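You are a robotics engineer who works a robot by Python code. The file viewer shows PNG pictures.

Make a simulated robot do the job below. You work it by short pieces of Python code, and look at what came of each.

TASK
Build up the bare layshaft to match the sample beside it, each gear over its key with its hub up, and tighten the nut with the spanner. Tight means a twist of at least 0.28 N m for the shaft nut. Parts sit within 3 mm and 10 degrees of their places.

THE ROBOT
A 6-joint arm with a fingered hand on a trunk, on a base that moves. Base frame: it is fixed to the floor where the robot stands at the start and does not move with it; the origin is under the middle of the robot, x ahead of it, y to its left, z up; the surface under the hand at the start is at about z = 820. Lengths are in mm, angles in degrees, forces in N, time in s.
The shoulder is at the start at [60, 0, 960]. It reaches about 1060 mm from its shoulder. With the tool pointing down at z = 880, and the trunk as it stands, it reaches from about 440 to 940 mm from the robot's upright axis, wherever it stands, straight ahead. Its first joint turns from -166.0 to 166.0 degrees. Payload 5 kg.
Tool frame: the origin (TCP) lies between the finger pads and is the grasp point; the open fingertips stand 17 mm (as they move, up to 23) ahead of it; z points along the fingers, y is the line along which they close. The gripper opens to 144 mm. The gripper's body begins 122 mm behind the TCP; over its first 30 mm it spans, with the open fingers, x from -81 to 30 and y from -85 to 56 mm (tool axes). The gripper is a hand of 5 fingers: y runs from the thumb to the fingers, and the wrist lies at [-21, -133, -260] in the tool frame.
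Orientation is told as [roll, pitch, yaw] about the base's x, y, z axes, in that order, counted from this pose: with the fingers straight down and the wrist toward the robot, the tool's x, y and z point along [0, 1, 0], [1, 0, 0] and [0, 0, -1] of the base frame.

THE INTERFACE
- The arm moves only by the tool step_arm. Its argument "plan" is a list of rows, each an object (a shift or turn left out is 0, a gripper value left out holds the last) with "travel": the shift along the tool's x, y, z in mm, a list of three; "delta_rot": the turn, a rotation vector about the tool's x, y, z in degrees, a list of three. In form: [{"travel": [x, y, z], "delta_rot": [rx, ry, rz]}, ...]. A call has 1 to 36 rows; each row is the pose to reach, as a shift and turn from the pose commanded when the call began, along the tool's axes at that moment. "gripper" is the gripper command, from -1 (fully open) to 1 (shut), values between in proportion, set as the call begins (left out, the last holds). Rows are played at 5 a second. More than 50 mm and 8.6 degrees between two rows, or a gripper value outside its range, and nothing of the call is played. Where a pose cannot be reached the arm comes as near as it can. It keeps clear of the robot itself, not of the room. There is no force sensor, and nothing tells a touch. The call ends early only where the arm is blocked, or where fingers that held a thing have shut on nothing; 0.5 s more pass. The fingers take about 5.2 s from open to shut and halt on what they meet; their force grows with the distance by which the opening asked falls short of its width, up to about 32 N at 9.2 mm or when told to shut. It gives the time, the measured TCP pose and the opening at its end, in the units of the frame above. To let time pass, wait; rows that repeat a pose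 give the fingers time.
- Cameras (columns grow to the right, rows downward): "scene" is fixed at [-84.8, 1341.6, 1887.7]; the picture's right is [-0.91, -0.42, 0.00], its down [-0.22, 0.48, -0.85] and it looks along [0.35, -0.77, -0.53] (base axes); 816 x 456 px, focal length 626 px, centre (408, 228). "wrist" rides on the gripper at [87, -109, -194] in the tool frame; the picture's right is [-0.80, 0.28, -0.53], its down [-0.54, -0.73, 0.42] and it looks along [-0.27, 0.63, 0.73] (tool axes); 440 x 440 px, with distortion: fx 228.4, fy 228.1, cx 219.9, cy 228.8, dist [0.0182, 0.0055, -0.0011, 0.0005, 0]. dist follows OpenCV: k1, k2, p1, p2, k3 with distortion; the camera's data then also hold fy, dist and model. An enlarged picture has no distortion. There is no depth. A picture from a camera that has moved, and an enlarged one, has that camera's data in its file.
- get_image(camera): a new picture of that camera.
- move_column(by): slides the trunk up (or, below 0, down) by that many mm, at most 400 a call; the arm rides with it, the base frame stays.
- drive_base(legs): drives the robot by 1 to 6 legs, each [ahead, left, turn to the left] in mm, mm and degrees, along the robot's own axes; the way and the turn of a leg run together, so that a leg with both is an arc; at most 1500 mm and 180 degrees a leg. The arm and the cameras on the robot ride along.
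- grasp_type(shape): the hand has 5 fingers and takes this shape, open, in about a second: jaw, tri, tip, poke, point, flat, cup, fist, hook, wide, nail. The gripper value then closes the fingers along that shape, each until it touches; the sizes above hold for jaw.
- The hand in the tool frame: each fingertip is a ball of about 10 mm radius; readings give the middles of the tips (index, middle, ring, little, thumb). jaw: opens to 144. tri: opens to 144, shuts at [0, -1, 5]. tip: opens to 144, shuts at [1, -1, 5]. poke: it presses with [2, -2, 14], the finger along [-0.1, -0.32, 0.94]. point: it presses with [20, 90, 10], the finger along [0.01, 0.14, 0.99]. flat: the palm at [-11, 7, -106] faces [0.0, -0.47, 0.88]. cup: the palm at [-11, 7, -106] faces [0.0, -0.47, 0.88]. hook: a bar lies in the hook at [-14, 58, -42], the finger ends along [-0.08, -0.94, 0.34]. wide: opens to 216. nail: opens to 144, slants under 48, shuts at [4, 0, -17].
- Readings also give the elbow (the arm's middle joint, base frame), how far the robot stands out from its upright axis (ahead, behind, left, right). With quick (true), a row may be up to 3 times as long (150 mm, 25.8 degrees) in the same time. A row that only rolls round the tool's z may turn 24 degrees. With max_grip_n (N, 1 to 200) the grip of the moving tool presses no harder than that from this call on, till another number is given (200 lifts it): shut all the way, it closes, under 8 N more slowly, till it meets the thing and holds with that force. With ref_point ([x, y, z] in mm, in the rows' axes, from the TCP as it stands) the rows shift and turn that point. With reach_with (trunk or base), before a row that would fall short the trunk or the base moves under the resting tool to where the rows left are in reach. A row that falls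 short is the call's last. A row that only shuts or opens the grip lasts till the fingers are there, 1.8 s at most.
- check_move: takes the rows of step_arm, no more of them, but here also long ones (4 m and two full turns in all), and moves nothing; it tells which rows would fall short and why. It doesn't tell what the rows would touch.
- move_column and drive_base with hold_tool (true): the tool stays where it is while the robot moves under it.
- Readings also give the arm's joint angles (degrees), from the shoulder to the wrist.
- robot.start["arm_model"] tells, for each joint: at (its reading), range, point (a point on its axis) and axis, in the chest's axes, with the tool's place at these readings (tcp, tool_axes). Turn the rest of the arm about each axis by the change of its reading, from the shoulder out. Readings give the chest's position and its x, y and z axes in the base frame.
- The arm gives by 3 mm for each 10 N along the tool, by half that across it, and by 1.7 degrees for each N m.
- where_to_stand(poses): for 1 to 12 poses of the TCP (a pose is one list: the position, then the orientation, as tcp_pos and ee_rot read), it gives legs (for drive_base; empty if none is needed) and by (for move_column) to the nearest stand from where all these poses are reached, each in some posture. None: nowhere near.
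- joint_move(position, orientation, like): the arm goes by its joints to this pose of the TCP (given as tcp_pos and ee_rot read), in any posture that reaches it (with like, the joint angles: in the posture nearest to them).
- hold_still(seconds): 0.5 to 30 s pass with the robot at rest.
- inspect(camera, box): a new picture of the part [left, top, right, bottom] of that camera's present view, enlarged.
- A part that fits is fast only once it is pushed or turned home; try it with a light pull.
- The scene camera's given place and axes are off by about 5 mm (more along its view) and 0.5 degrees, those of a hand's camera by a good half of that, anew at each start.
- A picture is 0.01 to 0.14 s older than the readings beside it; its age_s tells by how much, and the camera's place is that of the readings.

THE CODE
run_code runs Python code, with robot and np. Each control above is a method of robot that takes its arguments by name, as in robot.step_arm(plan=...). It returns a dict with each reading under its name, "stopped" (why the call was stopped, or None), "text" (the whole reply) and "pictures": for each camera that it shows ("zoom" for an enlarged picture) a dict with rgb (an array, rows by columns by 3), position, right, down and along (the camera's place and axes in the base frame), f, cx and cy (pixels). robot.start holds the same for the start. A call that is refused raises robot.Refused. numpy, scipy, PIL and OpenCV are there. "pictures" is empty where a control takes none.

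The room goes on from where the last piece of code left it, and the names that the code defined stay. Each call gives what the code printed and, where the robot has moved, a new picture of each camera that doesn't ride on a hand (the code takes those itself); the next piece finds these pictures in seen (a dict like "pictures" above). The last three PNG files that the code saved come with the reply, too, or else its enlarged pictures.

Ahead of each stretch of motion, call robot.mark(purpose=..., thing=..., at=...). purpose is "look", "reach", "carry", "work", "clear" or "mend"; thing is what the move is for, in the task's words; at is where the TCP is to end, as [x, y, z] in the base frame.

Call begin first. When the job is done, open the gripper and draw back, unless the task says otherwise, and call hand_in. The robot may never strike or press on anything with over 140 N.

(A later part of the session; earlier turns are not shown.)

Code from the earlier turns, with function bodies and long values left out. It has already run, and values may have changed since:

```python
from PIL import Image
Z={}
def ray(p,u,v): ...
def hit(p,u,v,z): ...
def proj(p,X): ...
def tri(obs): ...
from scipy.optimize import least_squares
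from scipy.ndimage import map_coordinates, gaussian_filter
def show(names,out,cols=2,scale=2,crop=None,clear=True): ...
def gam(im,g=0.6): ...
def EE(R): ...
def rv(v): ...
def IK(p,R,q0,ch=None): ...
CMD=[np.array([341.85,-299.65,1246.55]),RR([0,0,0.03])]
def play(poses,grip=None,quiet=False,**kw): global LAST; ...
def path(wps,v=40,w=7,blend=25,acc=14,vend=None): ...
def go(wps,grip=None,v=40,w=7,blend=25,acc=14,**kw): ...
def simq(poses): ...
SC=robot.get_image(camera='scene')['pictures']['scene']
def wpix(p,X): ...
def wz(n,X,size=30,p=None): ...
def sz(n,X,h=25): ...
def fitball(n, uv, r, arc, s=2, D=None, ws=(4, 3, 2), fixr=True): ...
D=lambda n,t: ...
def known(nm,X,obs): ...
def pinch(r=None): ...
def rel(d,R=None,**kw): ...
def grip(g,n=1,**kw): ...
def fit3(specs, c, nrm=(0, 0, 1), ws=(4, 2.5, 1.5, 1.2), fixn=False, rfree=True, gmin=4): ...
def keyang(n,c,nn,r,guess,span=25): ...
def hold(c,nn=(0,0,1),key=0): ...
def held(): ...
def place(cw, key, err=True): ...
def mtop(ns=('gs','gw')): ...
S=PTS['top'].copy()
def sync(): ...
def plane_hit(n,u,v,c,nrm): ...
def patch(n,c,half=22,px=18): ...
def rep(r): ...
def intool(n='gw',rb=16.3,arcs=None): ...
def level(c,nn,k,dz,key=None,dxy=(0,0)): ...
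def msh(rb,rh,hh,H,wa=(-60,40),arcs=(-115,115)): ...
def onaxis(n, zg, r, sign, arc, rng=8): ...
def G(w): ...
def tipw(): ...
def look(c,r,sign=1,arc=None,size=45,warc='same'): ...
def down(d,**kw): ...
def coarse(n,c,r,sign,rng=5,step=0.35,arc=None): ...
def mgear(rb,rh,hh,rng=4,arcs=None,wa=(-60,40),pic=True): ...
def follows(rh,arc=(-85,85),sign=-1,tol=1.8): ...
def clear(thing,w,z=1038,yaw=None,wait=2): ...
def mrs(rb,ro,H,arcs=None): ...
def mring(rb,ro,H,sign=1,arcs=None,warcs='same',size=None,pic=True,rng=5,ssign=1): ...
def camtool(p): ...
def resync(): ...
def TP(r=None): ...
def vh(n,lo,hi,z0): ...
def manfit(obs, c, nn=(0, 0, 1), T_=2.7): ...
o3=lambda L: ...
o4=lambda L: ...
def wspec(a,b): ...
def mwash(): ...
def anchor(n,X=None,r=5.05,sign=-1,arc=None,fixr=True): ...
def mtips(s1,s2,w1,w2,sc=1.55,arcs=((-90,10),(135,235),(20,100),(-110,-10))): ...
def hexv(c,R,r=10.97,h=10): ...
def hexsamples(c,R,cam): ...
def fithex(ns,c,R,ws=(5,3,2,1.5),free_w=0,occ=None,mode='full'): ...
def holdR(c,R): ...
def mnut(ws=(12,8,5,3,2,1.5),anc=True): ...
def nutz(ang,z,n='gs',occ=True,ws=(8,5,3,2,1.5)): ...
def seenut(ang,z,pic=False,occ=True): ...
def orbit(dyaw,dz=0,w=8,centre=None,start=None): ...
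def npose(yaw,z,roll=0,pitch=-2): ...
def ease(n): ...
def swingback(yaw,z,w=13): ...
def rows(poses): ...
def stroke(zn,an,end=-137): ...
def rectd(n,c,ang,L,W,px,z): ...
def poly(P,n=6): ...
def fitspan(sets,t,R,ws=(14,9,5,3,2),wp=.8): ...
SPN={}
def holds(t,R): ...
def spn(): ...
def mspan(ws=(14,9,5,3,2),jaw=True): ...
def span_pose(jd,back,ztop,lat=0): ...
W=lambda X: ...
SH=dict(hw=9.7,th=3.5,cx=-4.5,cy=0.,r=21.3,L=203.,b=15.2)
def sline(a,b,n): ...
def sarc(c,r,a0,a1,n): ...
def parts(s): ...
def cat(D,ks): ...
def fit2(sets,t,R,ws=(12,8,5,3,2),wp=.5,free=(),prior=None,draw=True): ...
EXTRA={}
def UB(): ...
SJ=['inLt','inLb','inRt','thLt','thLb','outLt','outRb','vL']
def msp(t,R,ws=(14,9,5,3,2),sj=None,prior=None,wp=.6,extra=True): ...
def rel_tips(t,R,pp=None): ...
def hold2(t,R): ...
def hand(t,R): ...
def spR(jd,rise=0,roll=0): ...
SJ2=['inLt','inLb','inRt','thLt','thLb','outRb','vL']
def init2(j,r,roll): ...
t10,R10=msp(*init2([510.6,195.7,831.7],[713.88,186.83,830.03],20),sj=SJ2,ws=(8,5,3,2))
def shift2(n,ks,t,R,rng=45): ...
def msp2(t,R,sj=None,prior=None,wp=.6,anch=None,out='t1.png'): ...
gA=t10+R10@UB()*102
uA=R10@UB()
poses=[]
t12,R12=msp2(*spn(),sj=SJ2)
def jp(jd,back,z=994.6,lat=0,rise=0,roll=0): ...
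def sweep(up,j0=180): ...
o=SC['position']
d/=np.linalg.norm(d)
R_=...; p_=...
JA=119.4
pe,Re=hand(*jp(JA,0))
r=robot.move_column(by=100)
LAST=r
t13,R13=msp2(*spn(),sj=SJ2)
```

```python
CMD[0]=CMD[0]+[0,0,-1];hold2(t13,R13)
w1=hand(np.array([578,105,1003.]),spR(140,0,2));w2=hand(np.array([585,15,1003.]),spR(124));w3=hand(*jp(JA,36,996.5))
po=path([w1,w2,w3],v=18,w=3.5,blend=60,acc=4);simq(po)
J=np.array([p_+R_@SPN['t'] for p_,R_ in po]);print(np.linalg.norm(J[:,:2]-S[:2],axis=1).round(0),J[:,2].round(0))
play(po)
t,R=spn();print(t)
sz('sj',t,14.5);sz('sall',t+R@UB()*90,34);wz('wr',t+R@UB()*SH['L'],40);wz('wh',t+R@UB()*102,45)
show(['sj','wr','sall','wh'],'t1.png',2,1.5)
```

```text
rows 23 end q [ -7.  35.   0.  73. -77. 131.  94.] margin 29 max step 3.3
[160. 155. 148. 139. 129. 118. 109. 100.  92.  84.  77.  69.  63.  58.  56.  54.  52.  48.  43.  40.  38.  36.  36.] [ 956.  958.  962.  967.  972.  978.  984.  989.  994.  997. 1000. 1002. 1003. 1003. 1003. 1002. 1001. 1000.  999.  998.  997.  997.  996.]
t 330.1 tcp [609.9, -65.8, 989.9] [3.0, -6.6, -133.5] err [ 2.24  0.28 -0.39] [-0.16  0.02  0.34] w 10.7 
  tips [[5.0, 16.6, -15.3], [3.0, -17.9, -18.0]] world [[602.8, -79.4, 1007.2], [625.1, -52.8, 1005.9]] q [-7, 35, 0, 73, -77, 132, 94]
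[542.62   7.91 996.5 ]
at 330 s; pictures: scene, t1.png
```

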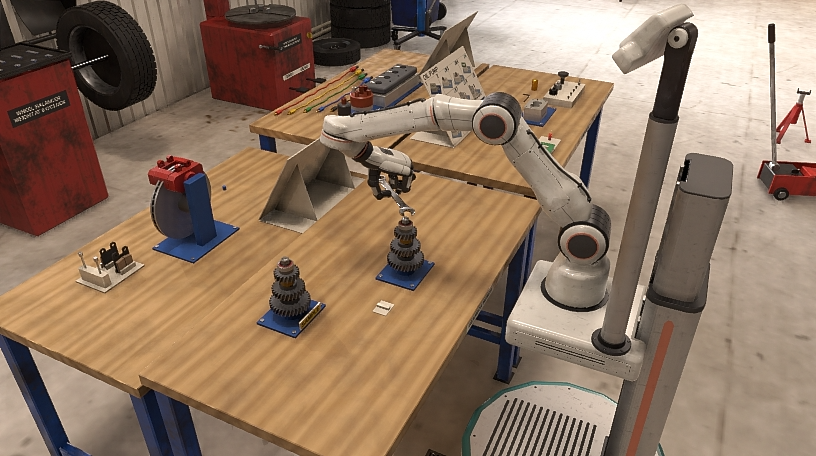

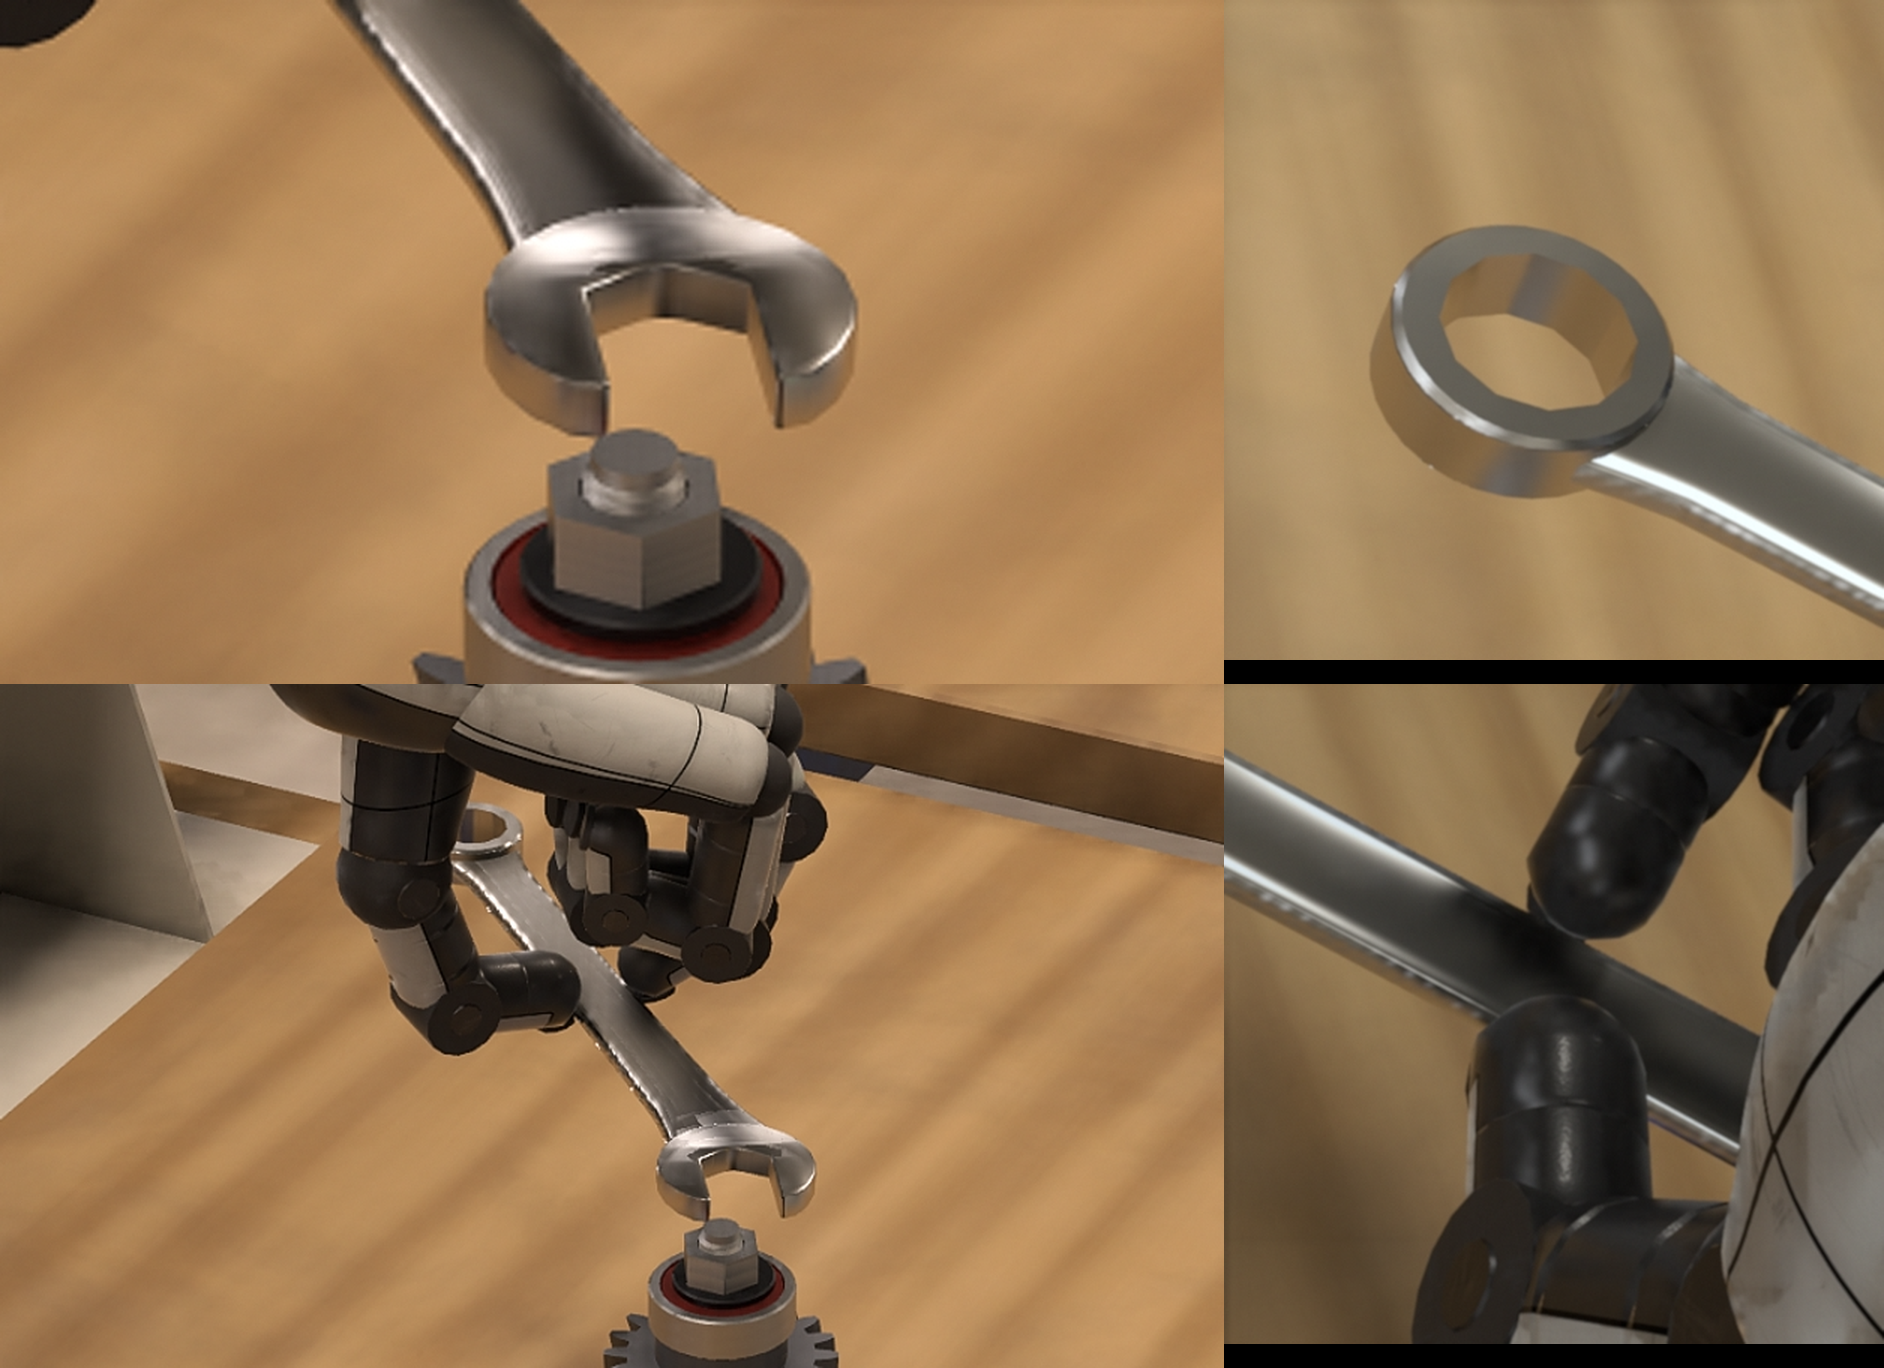

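```python
h_,t_=SH['hw'],SH['th']
for nm,g_ in(('L',1),('R',-1)):
    EXTRA['of'+nm]=sarc([SH['cx'],SH['cy'],-t_],SH['r'],g_*42,g_*85,12);EXTRA['ob'+nm]=sarc([SH['cx'],SH['cy'],t_],SH['r'],g_*95,g_*128,10)
    EXTRA['tv'+nm]=sline([13.5,g_*h_,-t_+1],[13.5,g_*h_,t_-1],8)
EXTRA['ringh']=sarc(UB()*SH['L']+[0,0,6],10.67,-20,195,40)
SJ3=['inLb','thLb','thRb','thLt','thRt','inRt','ofL','ofR','obL','obR']
def msp3(t,R,sj=SJ3,prior=None,wp=.6,out='t1.png',rk='ringh',rng=70,ws=(9,6,4,3,2)):
    rg=t+R@(UB()*SH['L']+[0,0,6]);g=t+R@UB()*102;u=R@UB();roll=np.degrees(np.arcsin(np.cross(R[:,2],u)[2]))
    sz('sj',t,14.5);sz('sr',rg,14.5);wz('wr',rg,40);wz('wh',g,45)
    o,d=ray(Z['wr'],*(proj(Z['wr'],rg)+shift2('wr',['ring'],t,R,rng)));o=o-6*R[:,2];r0=o+d*((rg-6*R[:,2]-o)@d)
    o2,d2=ray(Z['sj'],*(proj(Z['sj'],t)+shift2('sj',sj,t,R,rng)));j0=o2+d2*((t-o2)@d2)
    f=lambda x:np.r_[(np.linalg.norm(r0+x[0]*d-j0-x[1]*d2)-SH['L']),(r0+x[0]*d+j0+x[1]*d2)/2-g]
    x=least_squares(f,[0,0]).x;j=j0+x[1]*d2;Xr=r0+x[0]*d;print('coarse',j,Xr,f(x))
    sets=[('sj',sj),('wr',['ring'])]+([('sr',[rk])] if rk else [])
    pr=prior or (lambda t_,R_:(t_+R_@UB()*102-g)*.15)
    o=fit2(sets,*init2(j,Xr,roll),ws=ws,wp=wp,prior=pr)
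    show(['sj','wr','sr','wh'],out,2,1.4);t,R=o[:2]
    d=np.array([np.cos(np.radians(JA)),np.sin(np.radians(JA)),0]);n=np.cross([0,0,1],d);tip=t+R@[13.5,0,0]
    print('back %.2f lat %.2f tip lat %.2f z %.2f'%(-(t-S)@d,(t-S)@n,(tip-S)@n,t[2]),'grip shift',t+R@UB()*102-g);return t,R
t14,R14=msp3(*spn());rel_tips(t14,R14)
print(seenut(59.4,998.8,occ=False))
```

```text
coarse [537.23   2.12 994.73] [ 688.33 -134.5   998.73] [-0.   -0.18 -0.23  0.23]
jaw [537.1    2.53 994.91] dir 124.0 ring [ 688.9  -133.31  999.4 ] rise 1.3 roll 1.0 inl [0.81, 0.98, 0.95] ws [-0.27 -0.27  0.43] {}
back 37.98 lat 7.45 tip lat 8.53 z 994.91 grip shift [0.13 0.49 0.66]
tips in handle axes [[0.3, -18.8, 10.8], [-0.7, 15.8, 8.9]]
nut top [524.95  39.27 998.88] lean [-0.  0.] vertex 60.4 inl [0.67] wshift [0. 0. 0.]
(np.float64(998.8802209162216), np.float64(60.37513209568448))
at 330 s; pictures: t1.png
```

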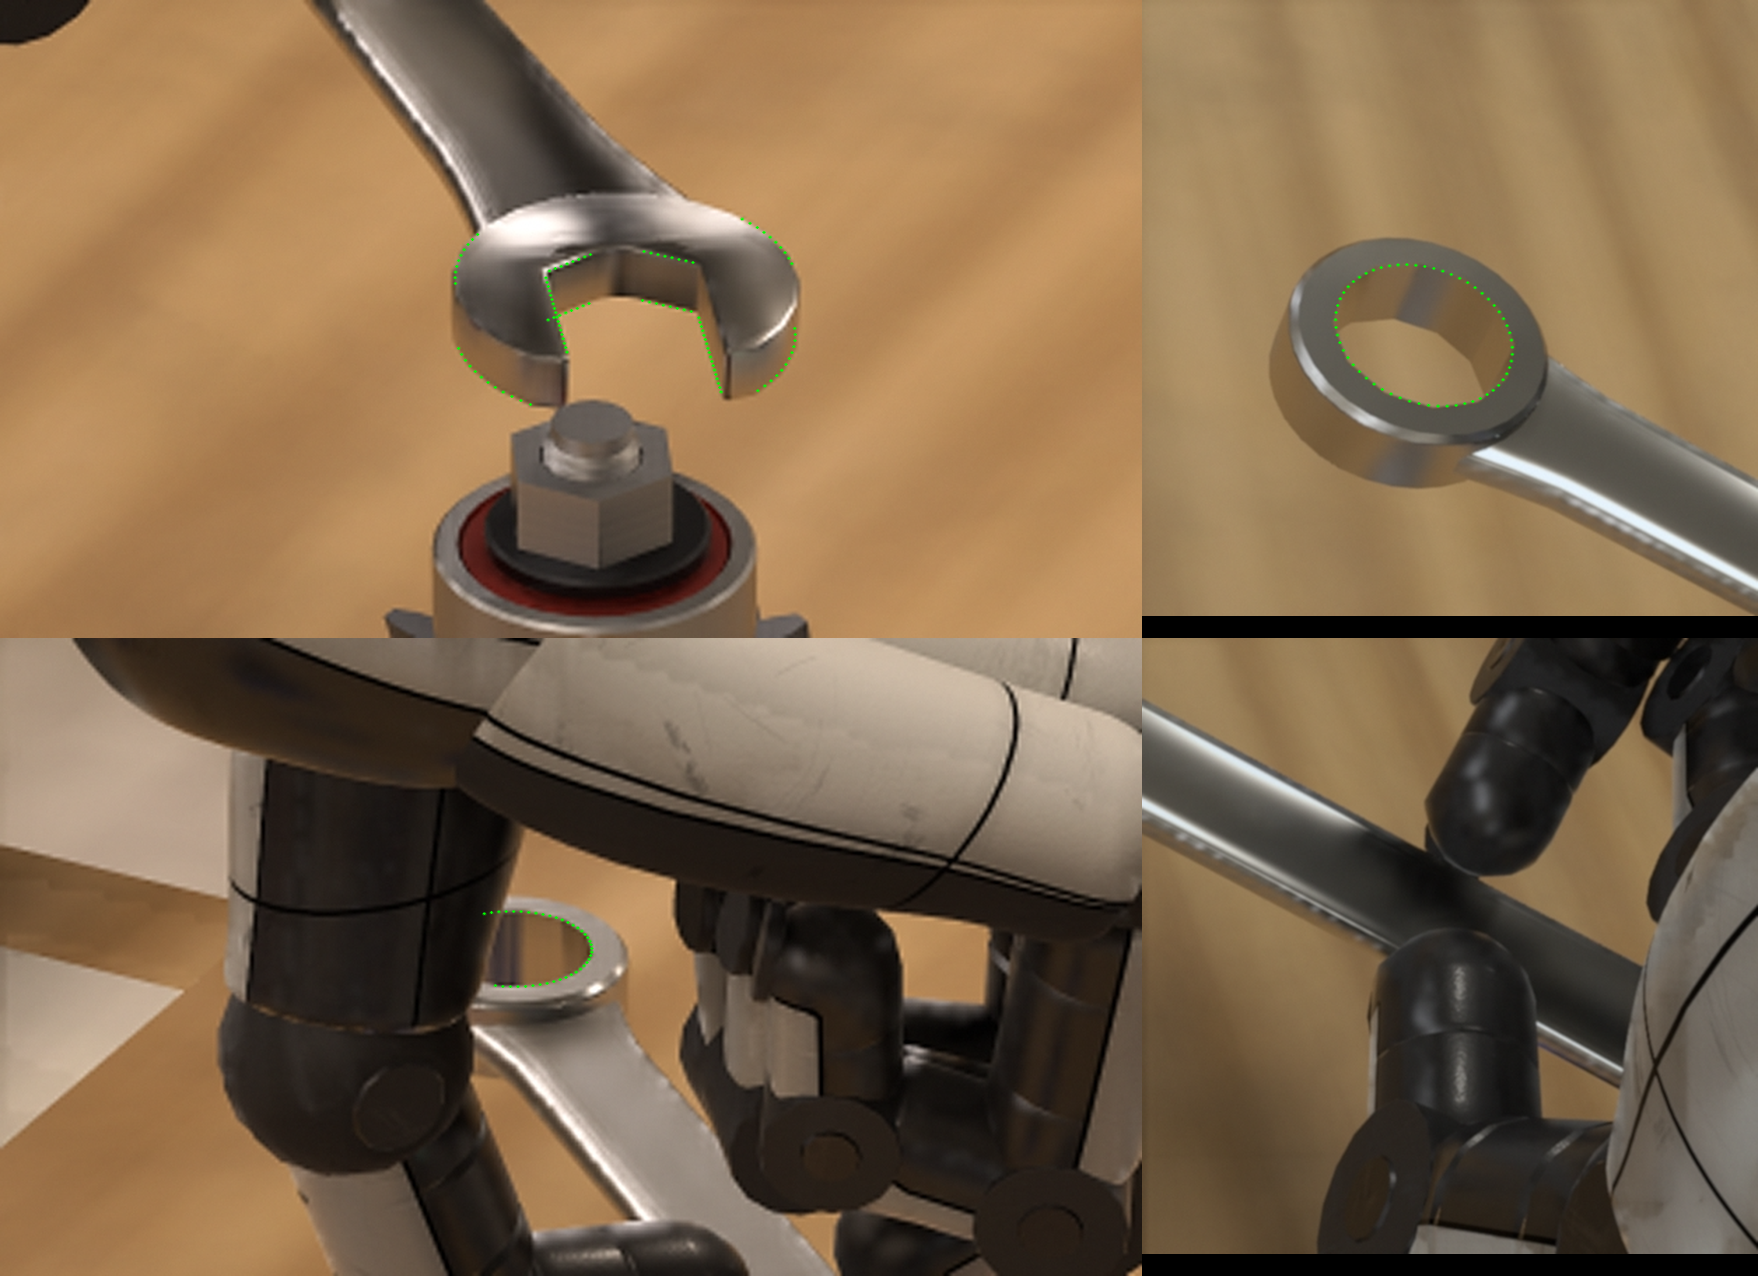

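```python
JA=119.9;hold2(t14,R14)
go([hand(*jp(JA,30)),hand(*jp(JA,23))],v=3.5,w=1.2,acc=1,blend=6)
t15,R15=msp3(*spn(),sj=['thLb','thRb','thLt','thRt','inRt','ofL','ofR','obL','obR'],rng=30)
sz('sn',np.array([S[0]+4,S[1]-7,995]),14.5);im=Z['sn']['rgb'][70:390,190:630];Image.fromarray(gam(im,.75)).resize((1760,1280),Image.LANCZOS).save('t2.png')
```

```text
t 332.1 tcp [603.9, -55.0, 988.7] [1.7, -7.4, -137.5] err [ 2.16 -0.88  0.81] [ 0.07 -0.14  0.27] w 10.5 
  tips [[5.0, 16.6, -15.3], [3.0, -18.2, -16.2]] world [[596.3, -68.1, 1006.2], [620.5, -43.2, 1002.5]] q [-7, 38, 0, 70, -80, 138, 92]
coarse [538.96  20.87 994.17] [ 677.1  -129.32  994.9 ] [ 0.31  0.63 -0.31 -0.06]
jaw [538.97  20.95 994.35] dir 118.5 ring [ 677.15 -128.8   994.21] rise -0.0 roll -0.7 inl [0.84, 1.0, 1.0] ws [-0.16 -0.63  0.57] {}
back 22.88 lat -3.02 tip lat -3.35 z 994.35 grip shift [ 0.75 -0.1  -0.32]
at 332 s; pictures: scene, t1.png, t2.png
```

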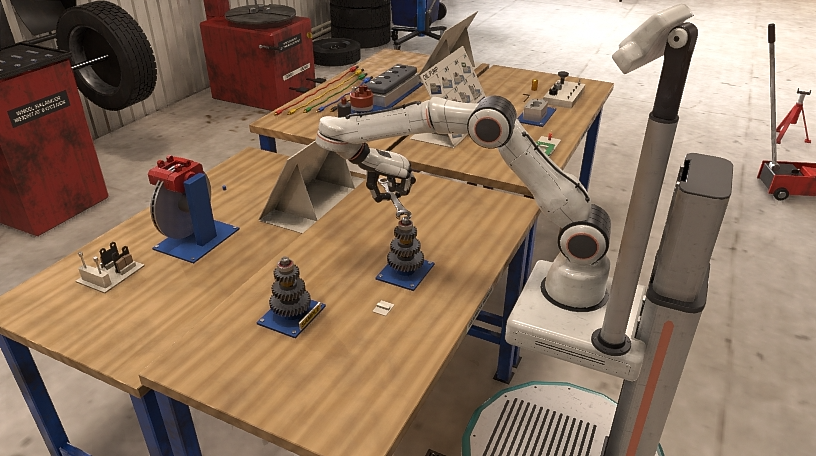

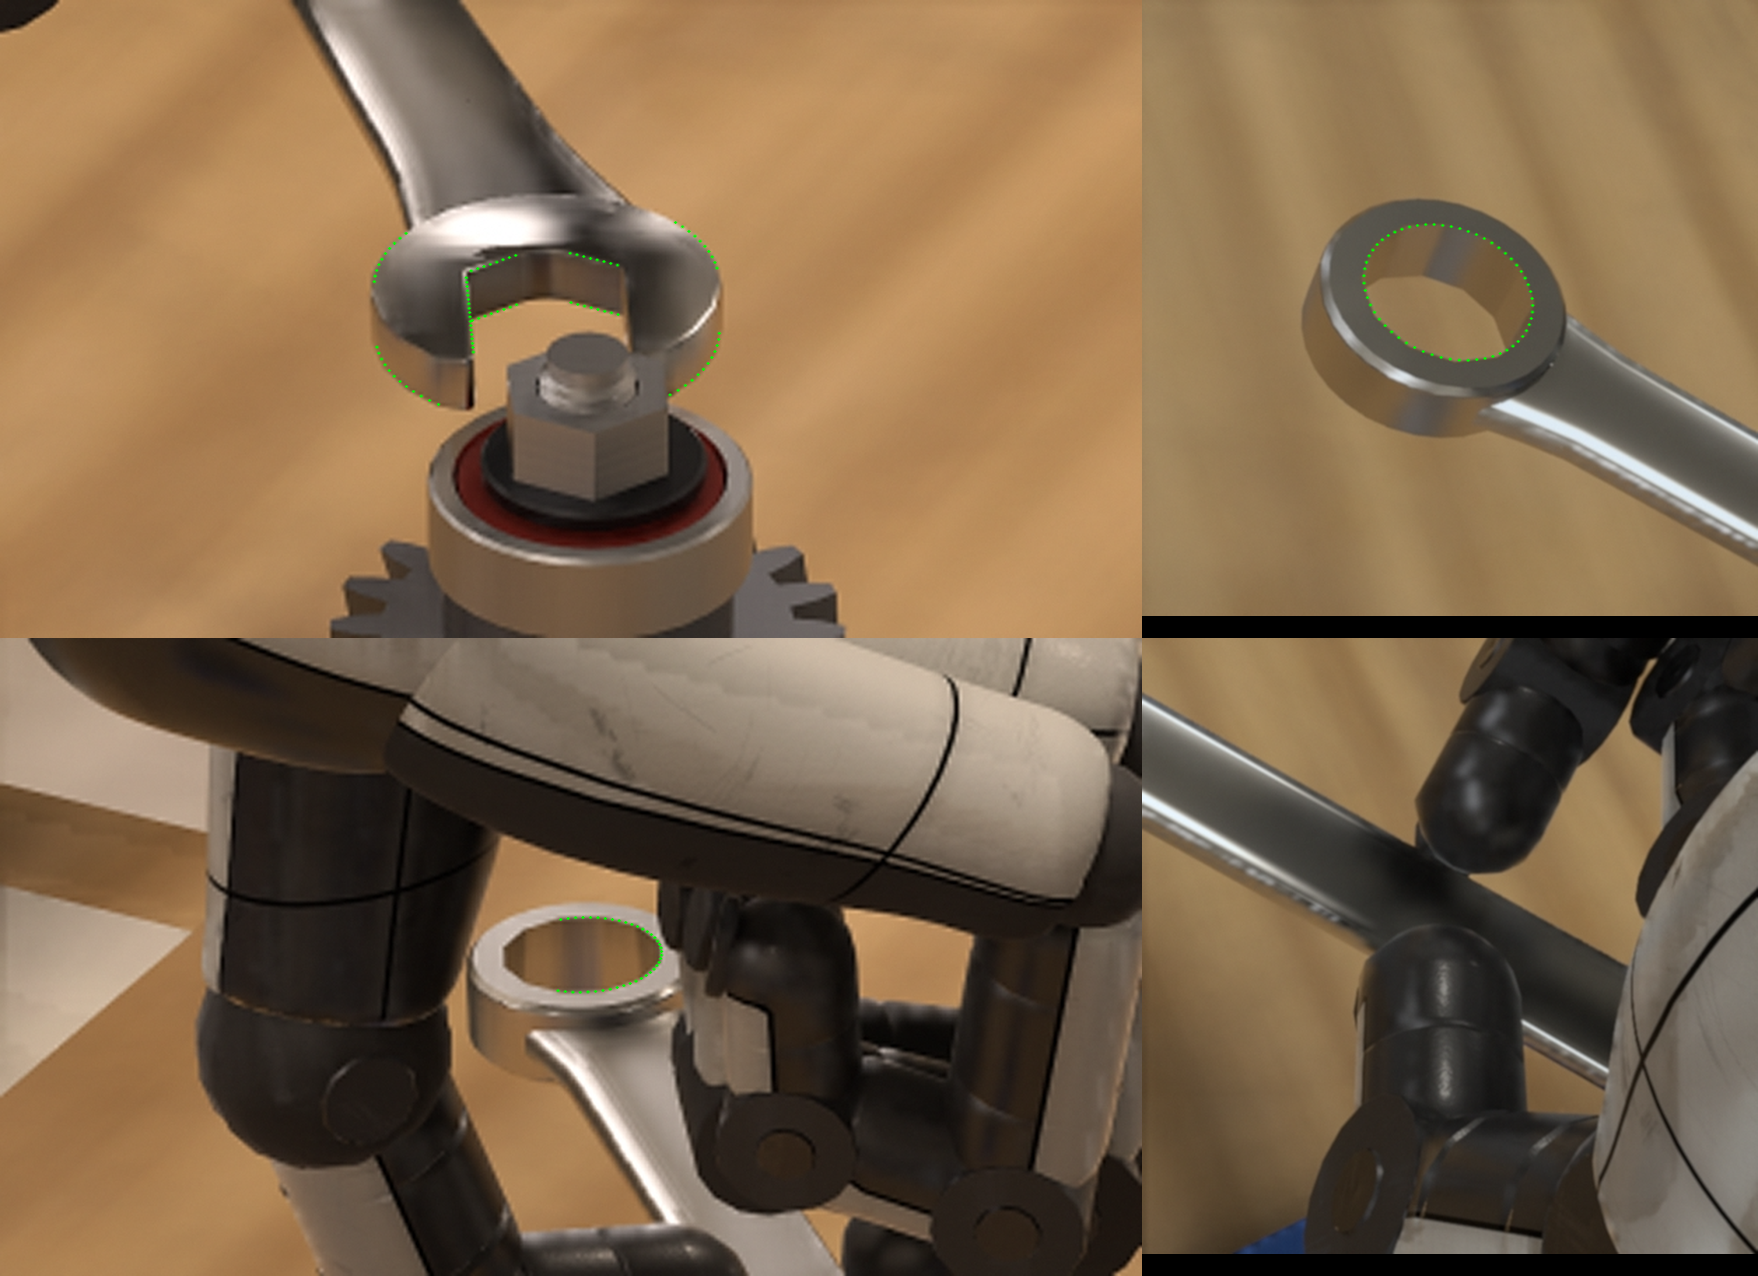

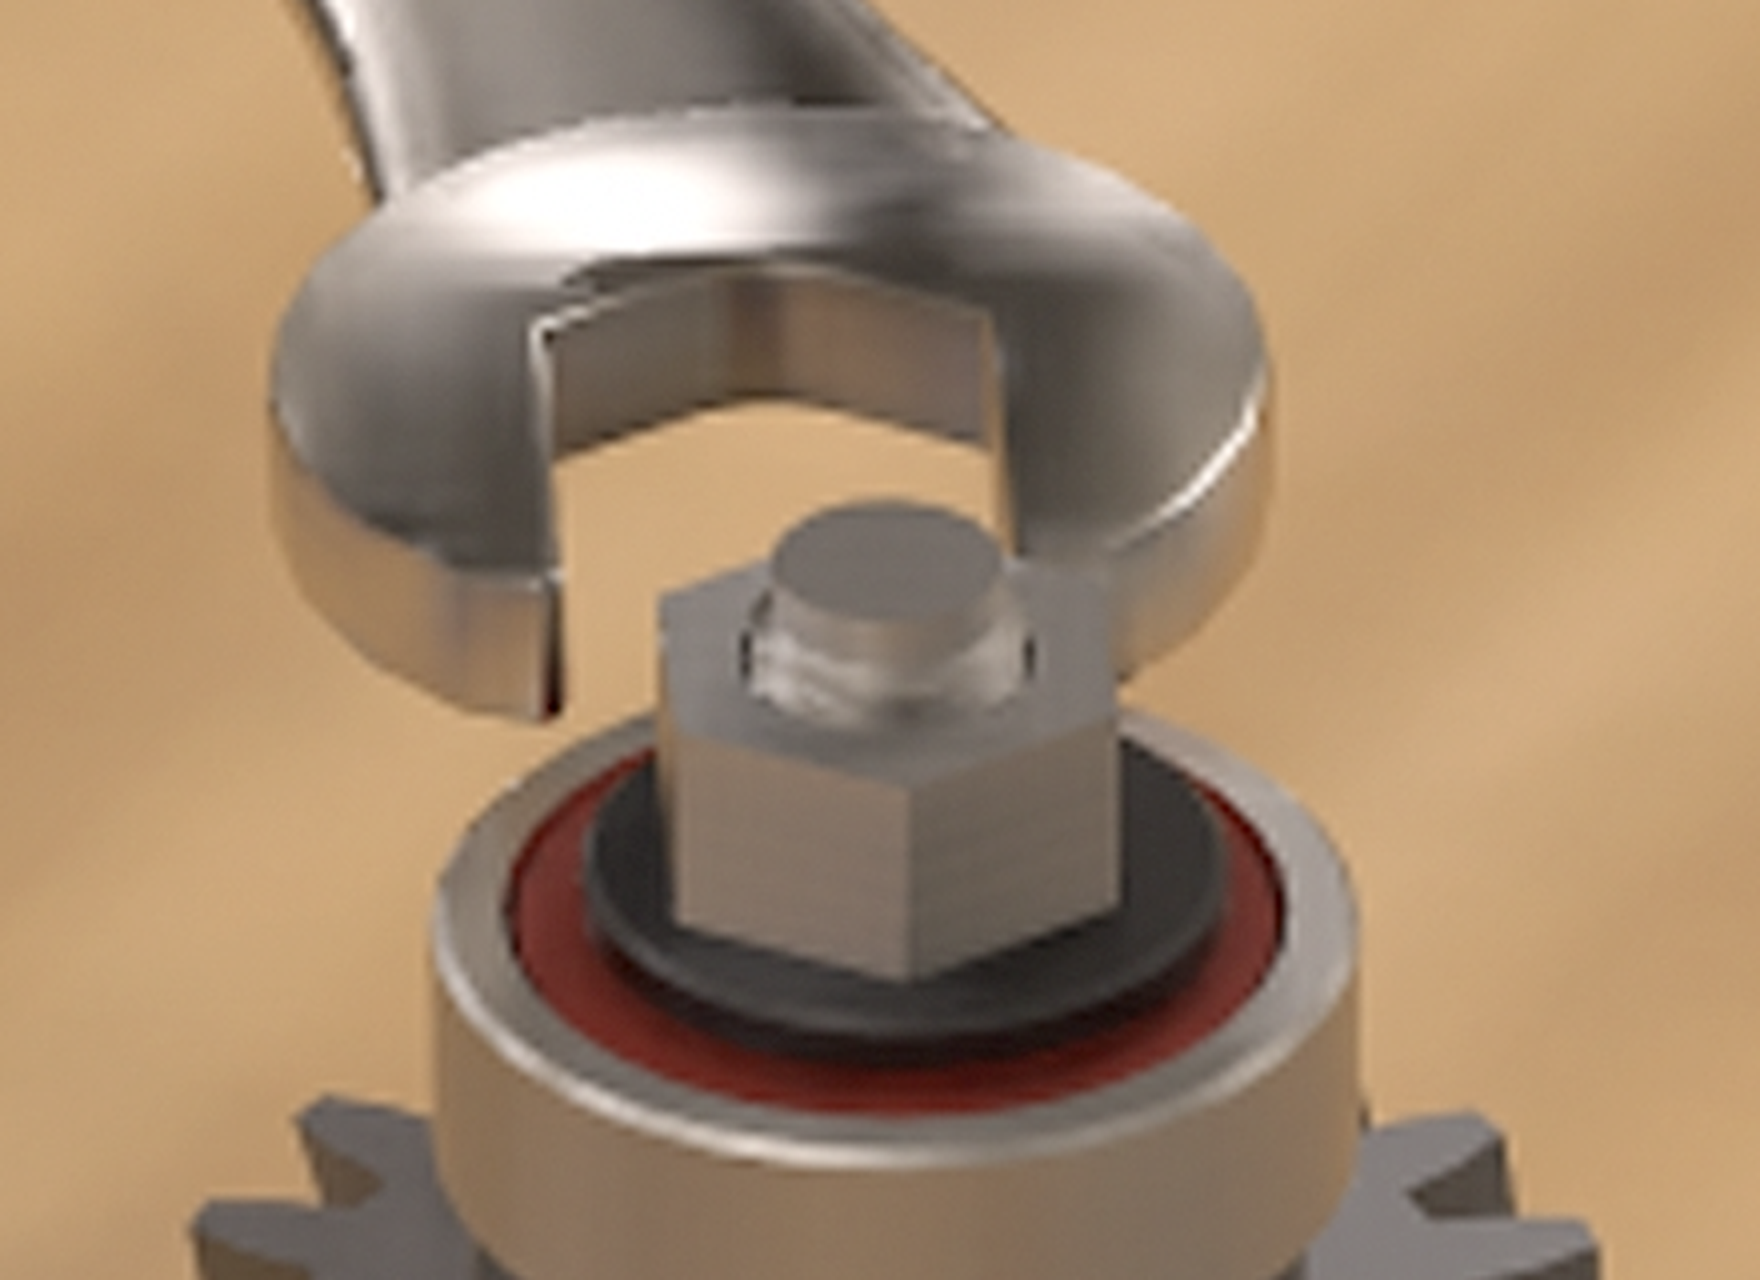

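```python
hold2(t15,R15)
LAST=robot.hold_still(seconds=2);print(LAST['tcp_pos'],LAST['ee_rot'],LAST['grip_width'])
SJ4=['thLb','thRb','thLt','thRt','inRt','ofL','ofR','obL','obR']
t16,R16=msp3(*spn(),sj=SJ4,rng=30,rk='ring')
```

```text
[603.8, -54.9, 988.6] [1.7, -7.4, -137.4] 10.5
coarse [538.66  20.4  993.93] [ 677.19 -128.99  995.22] [-0.01 -0.22 -0.28  0.29]
jaw [538.84  20.7  994.24] dir 118.6 ring [ 677.22 -128.85  994.45] rise 0.1 roll -1.1 inl [0.7, 0.98, 1.0] ws [-0.27 -0.43  0.32] {}
back 23.02 lat -2.78 tip lat -3.09 z 994.24 grip shift [-0.03 -0.15  0.06]
at 334 s; pictures: scene, t1.png
```

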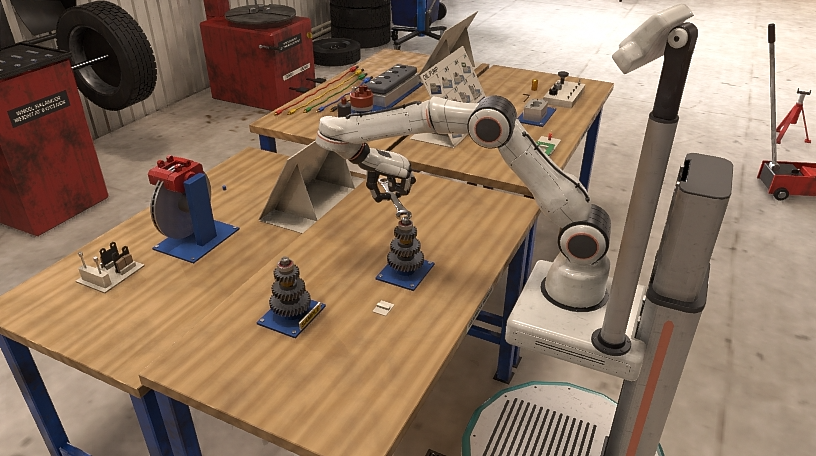

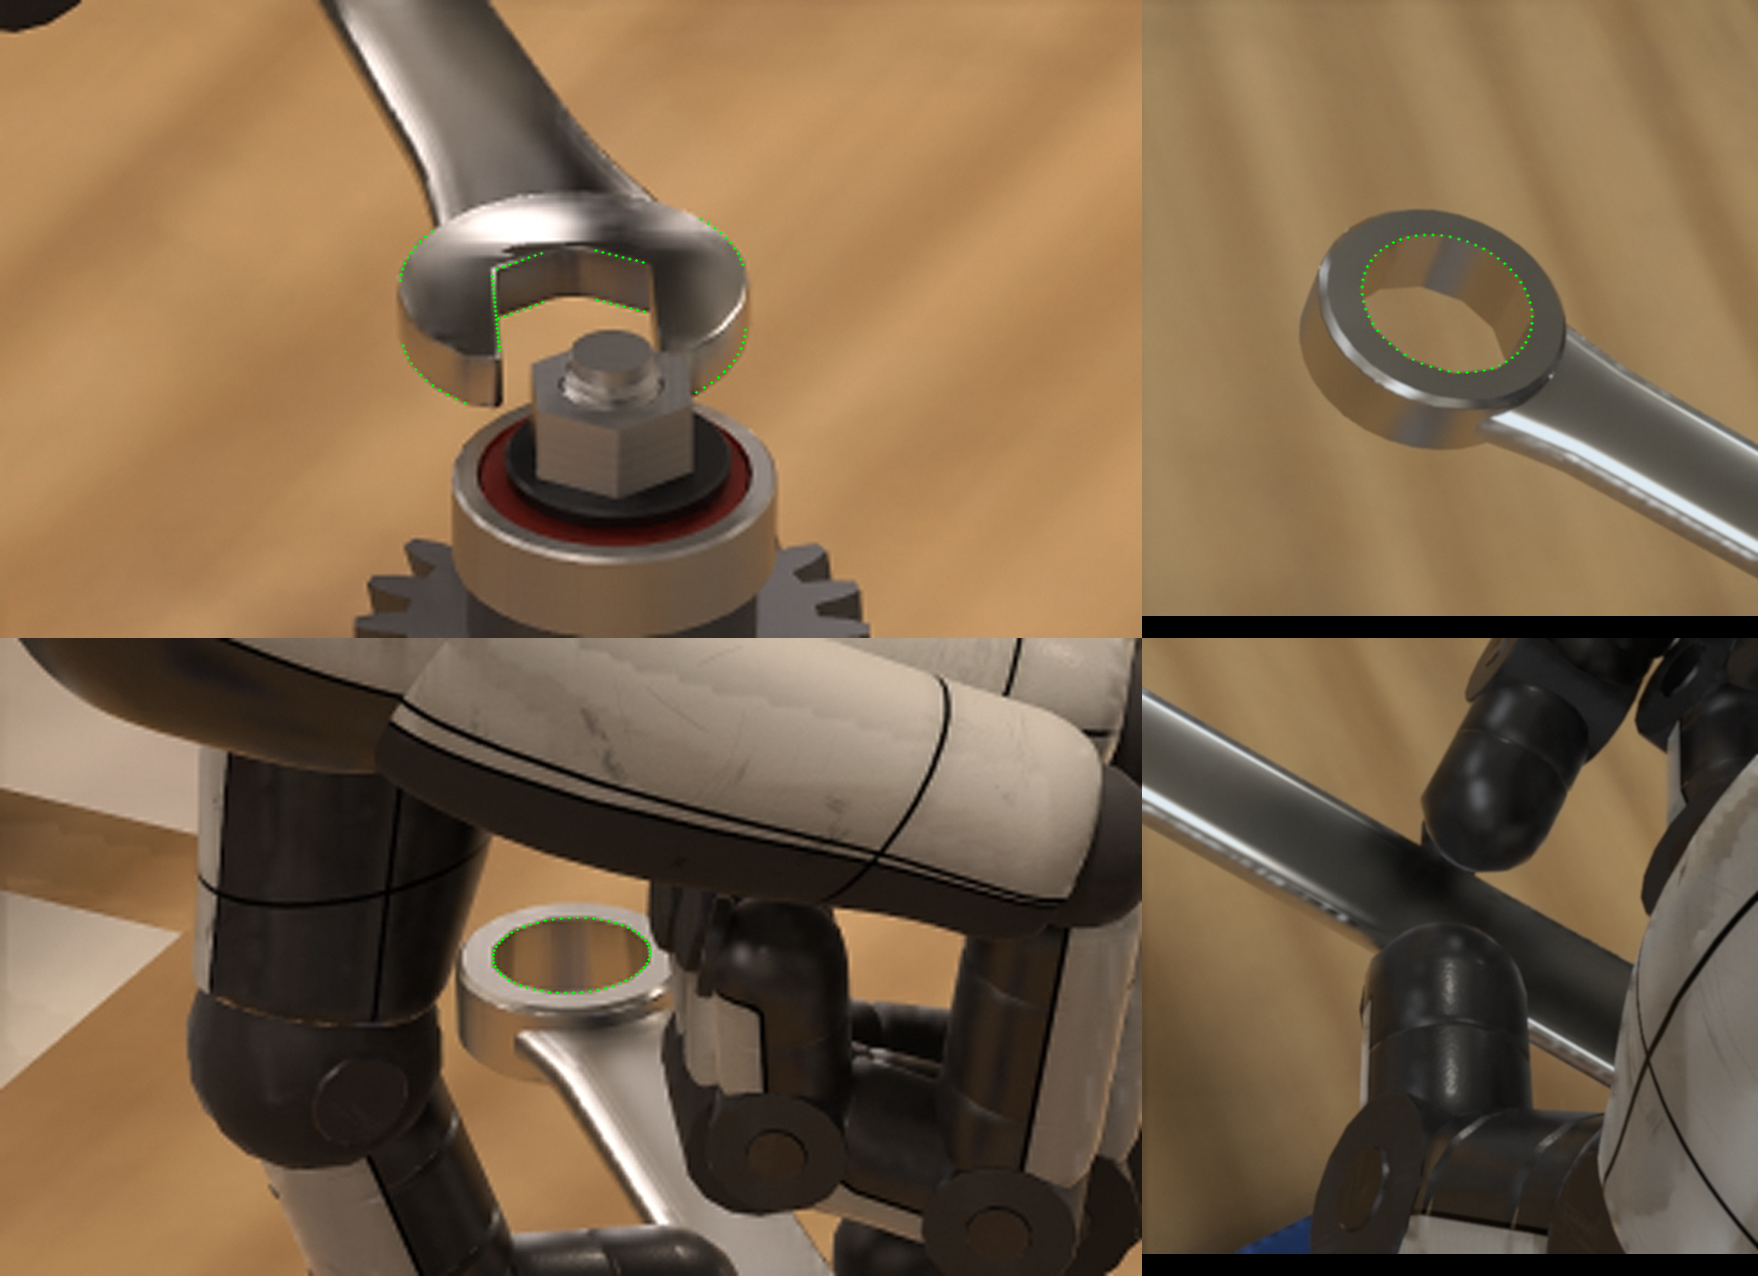

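```python
hold2(t16,R16)
DJ=np.array([np.cos(np.radians(JA)),np.sin(np.radians(JA)),0]);NJ=np.cross([0,0,1],DJ)
def slide(d,n=6,**kw):
    p0,R0_=CMD[0].copy(),CMD[1].copy();s=np.arange(1,n+1)/n;s=s*s*(3-2*s)
    return play([(p0+np.array(d)*a,R0_) for a in s],**kw)
def big(X=None):
    sz('sn',np.array([S[0]+2,S[1]-4,995]) if X is None else X,14.5);im=Z['sn']['rgb'][70:390,190:630];Image.fromarray(gam(im,.75)).resize((1540,1120),Image.LANCZOS).save('t2.png')
slide(2.9*NJ+2.6*DJ+[0,0,.3],6)
t17,R17=msp3(*spn(),sj=SJ4,rng=20,rk='ring');big()
```

```text
t 335.4 tcp [600.5, -52.5, 987.7] [1.6, -7.4, -137.4] err [ 2.57  0.81 -0.49] [ 0.15 -0.07  0.36] w 10.5 
  tips [[5.0, 16.6, -15.3], [3.0, -18.2, -16.2]] world [[592.9, -65.7, 1005.1], [617.1, -40.7, 1001.5]] q [-7, 37, 0, 71, -79, 138, 93]
coarse [534.22  22.   995.02] [ 672.8  -126.61  993.51] [-0.55 -0.8   1.05 -0.38]
jaw [534.19  22.45 995.41] dir 119.0 ring [ 673.72 -126.02  994.64] rise -0.2 roll -0.6 inl [0.84, 0.97, 1.0] ws [-0.3   0.08  0.02] {}
back 19.18 lat 0.38 tip lat 0.17 z 995.41 grip shift [-0.27  1.48  0.38]
at 335 s; pictures: scene, t1.png, t2.png
```

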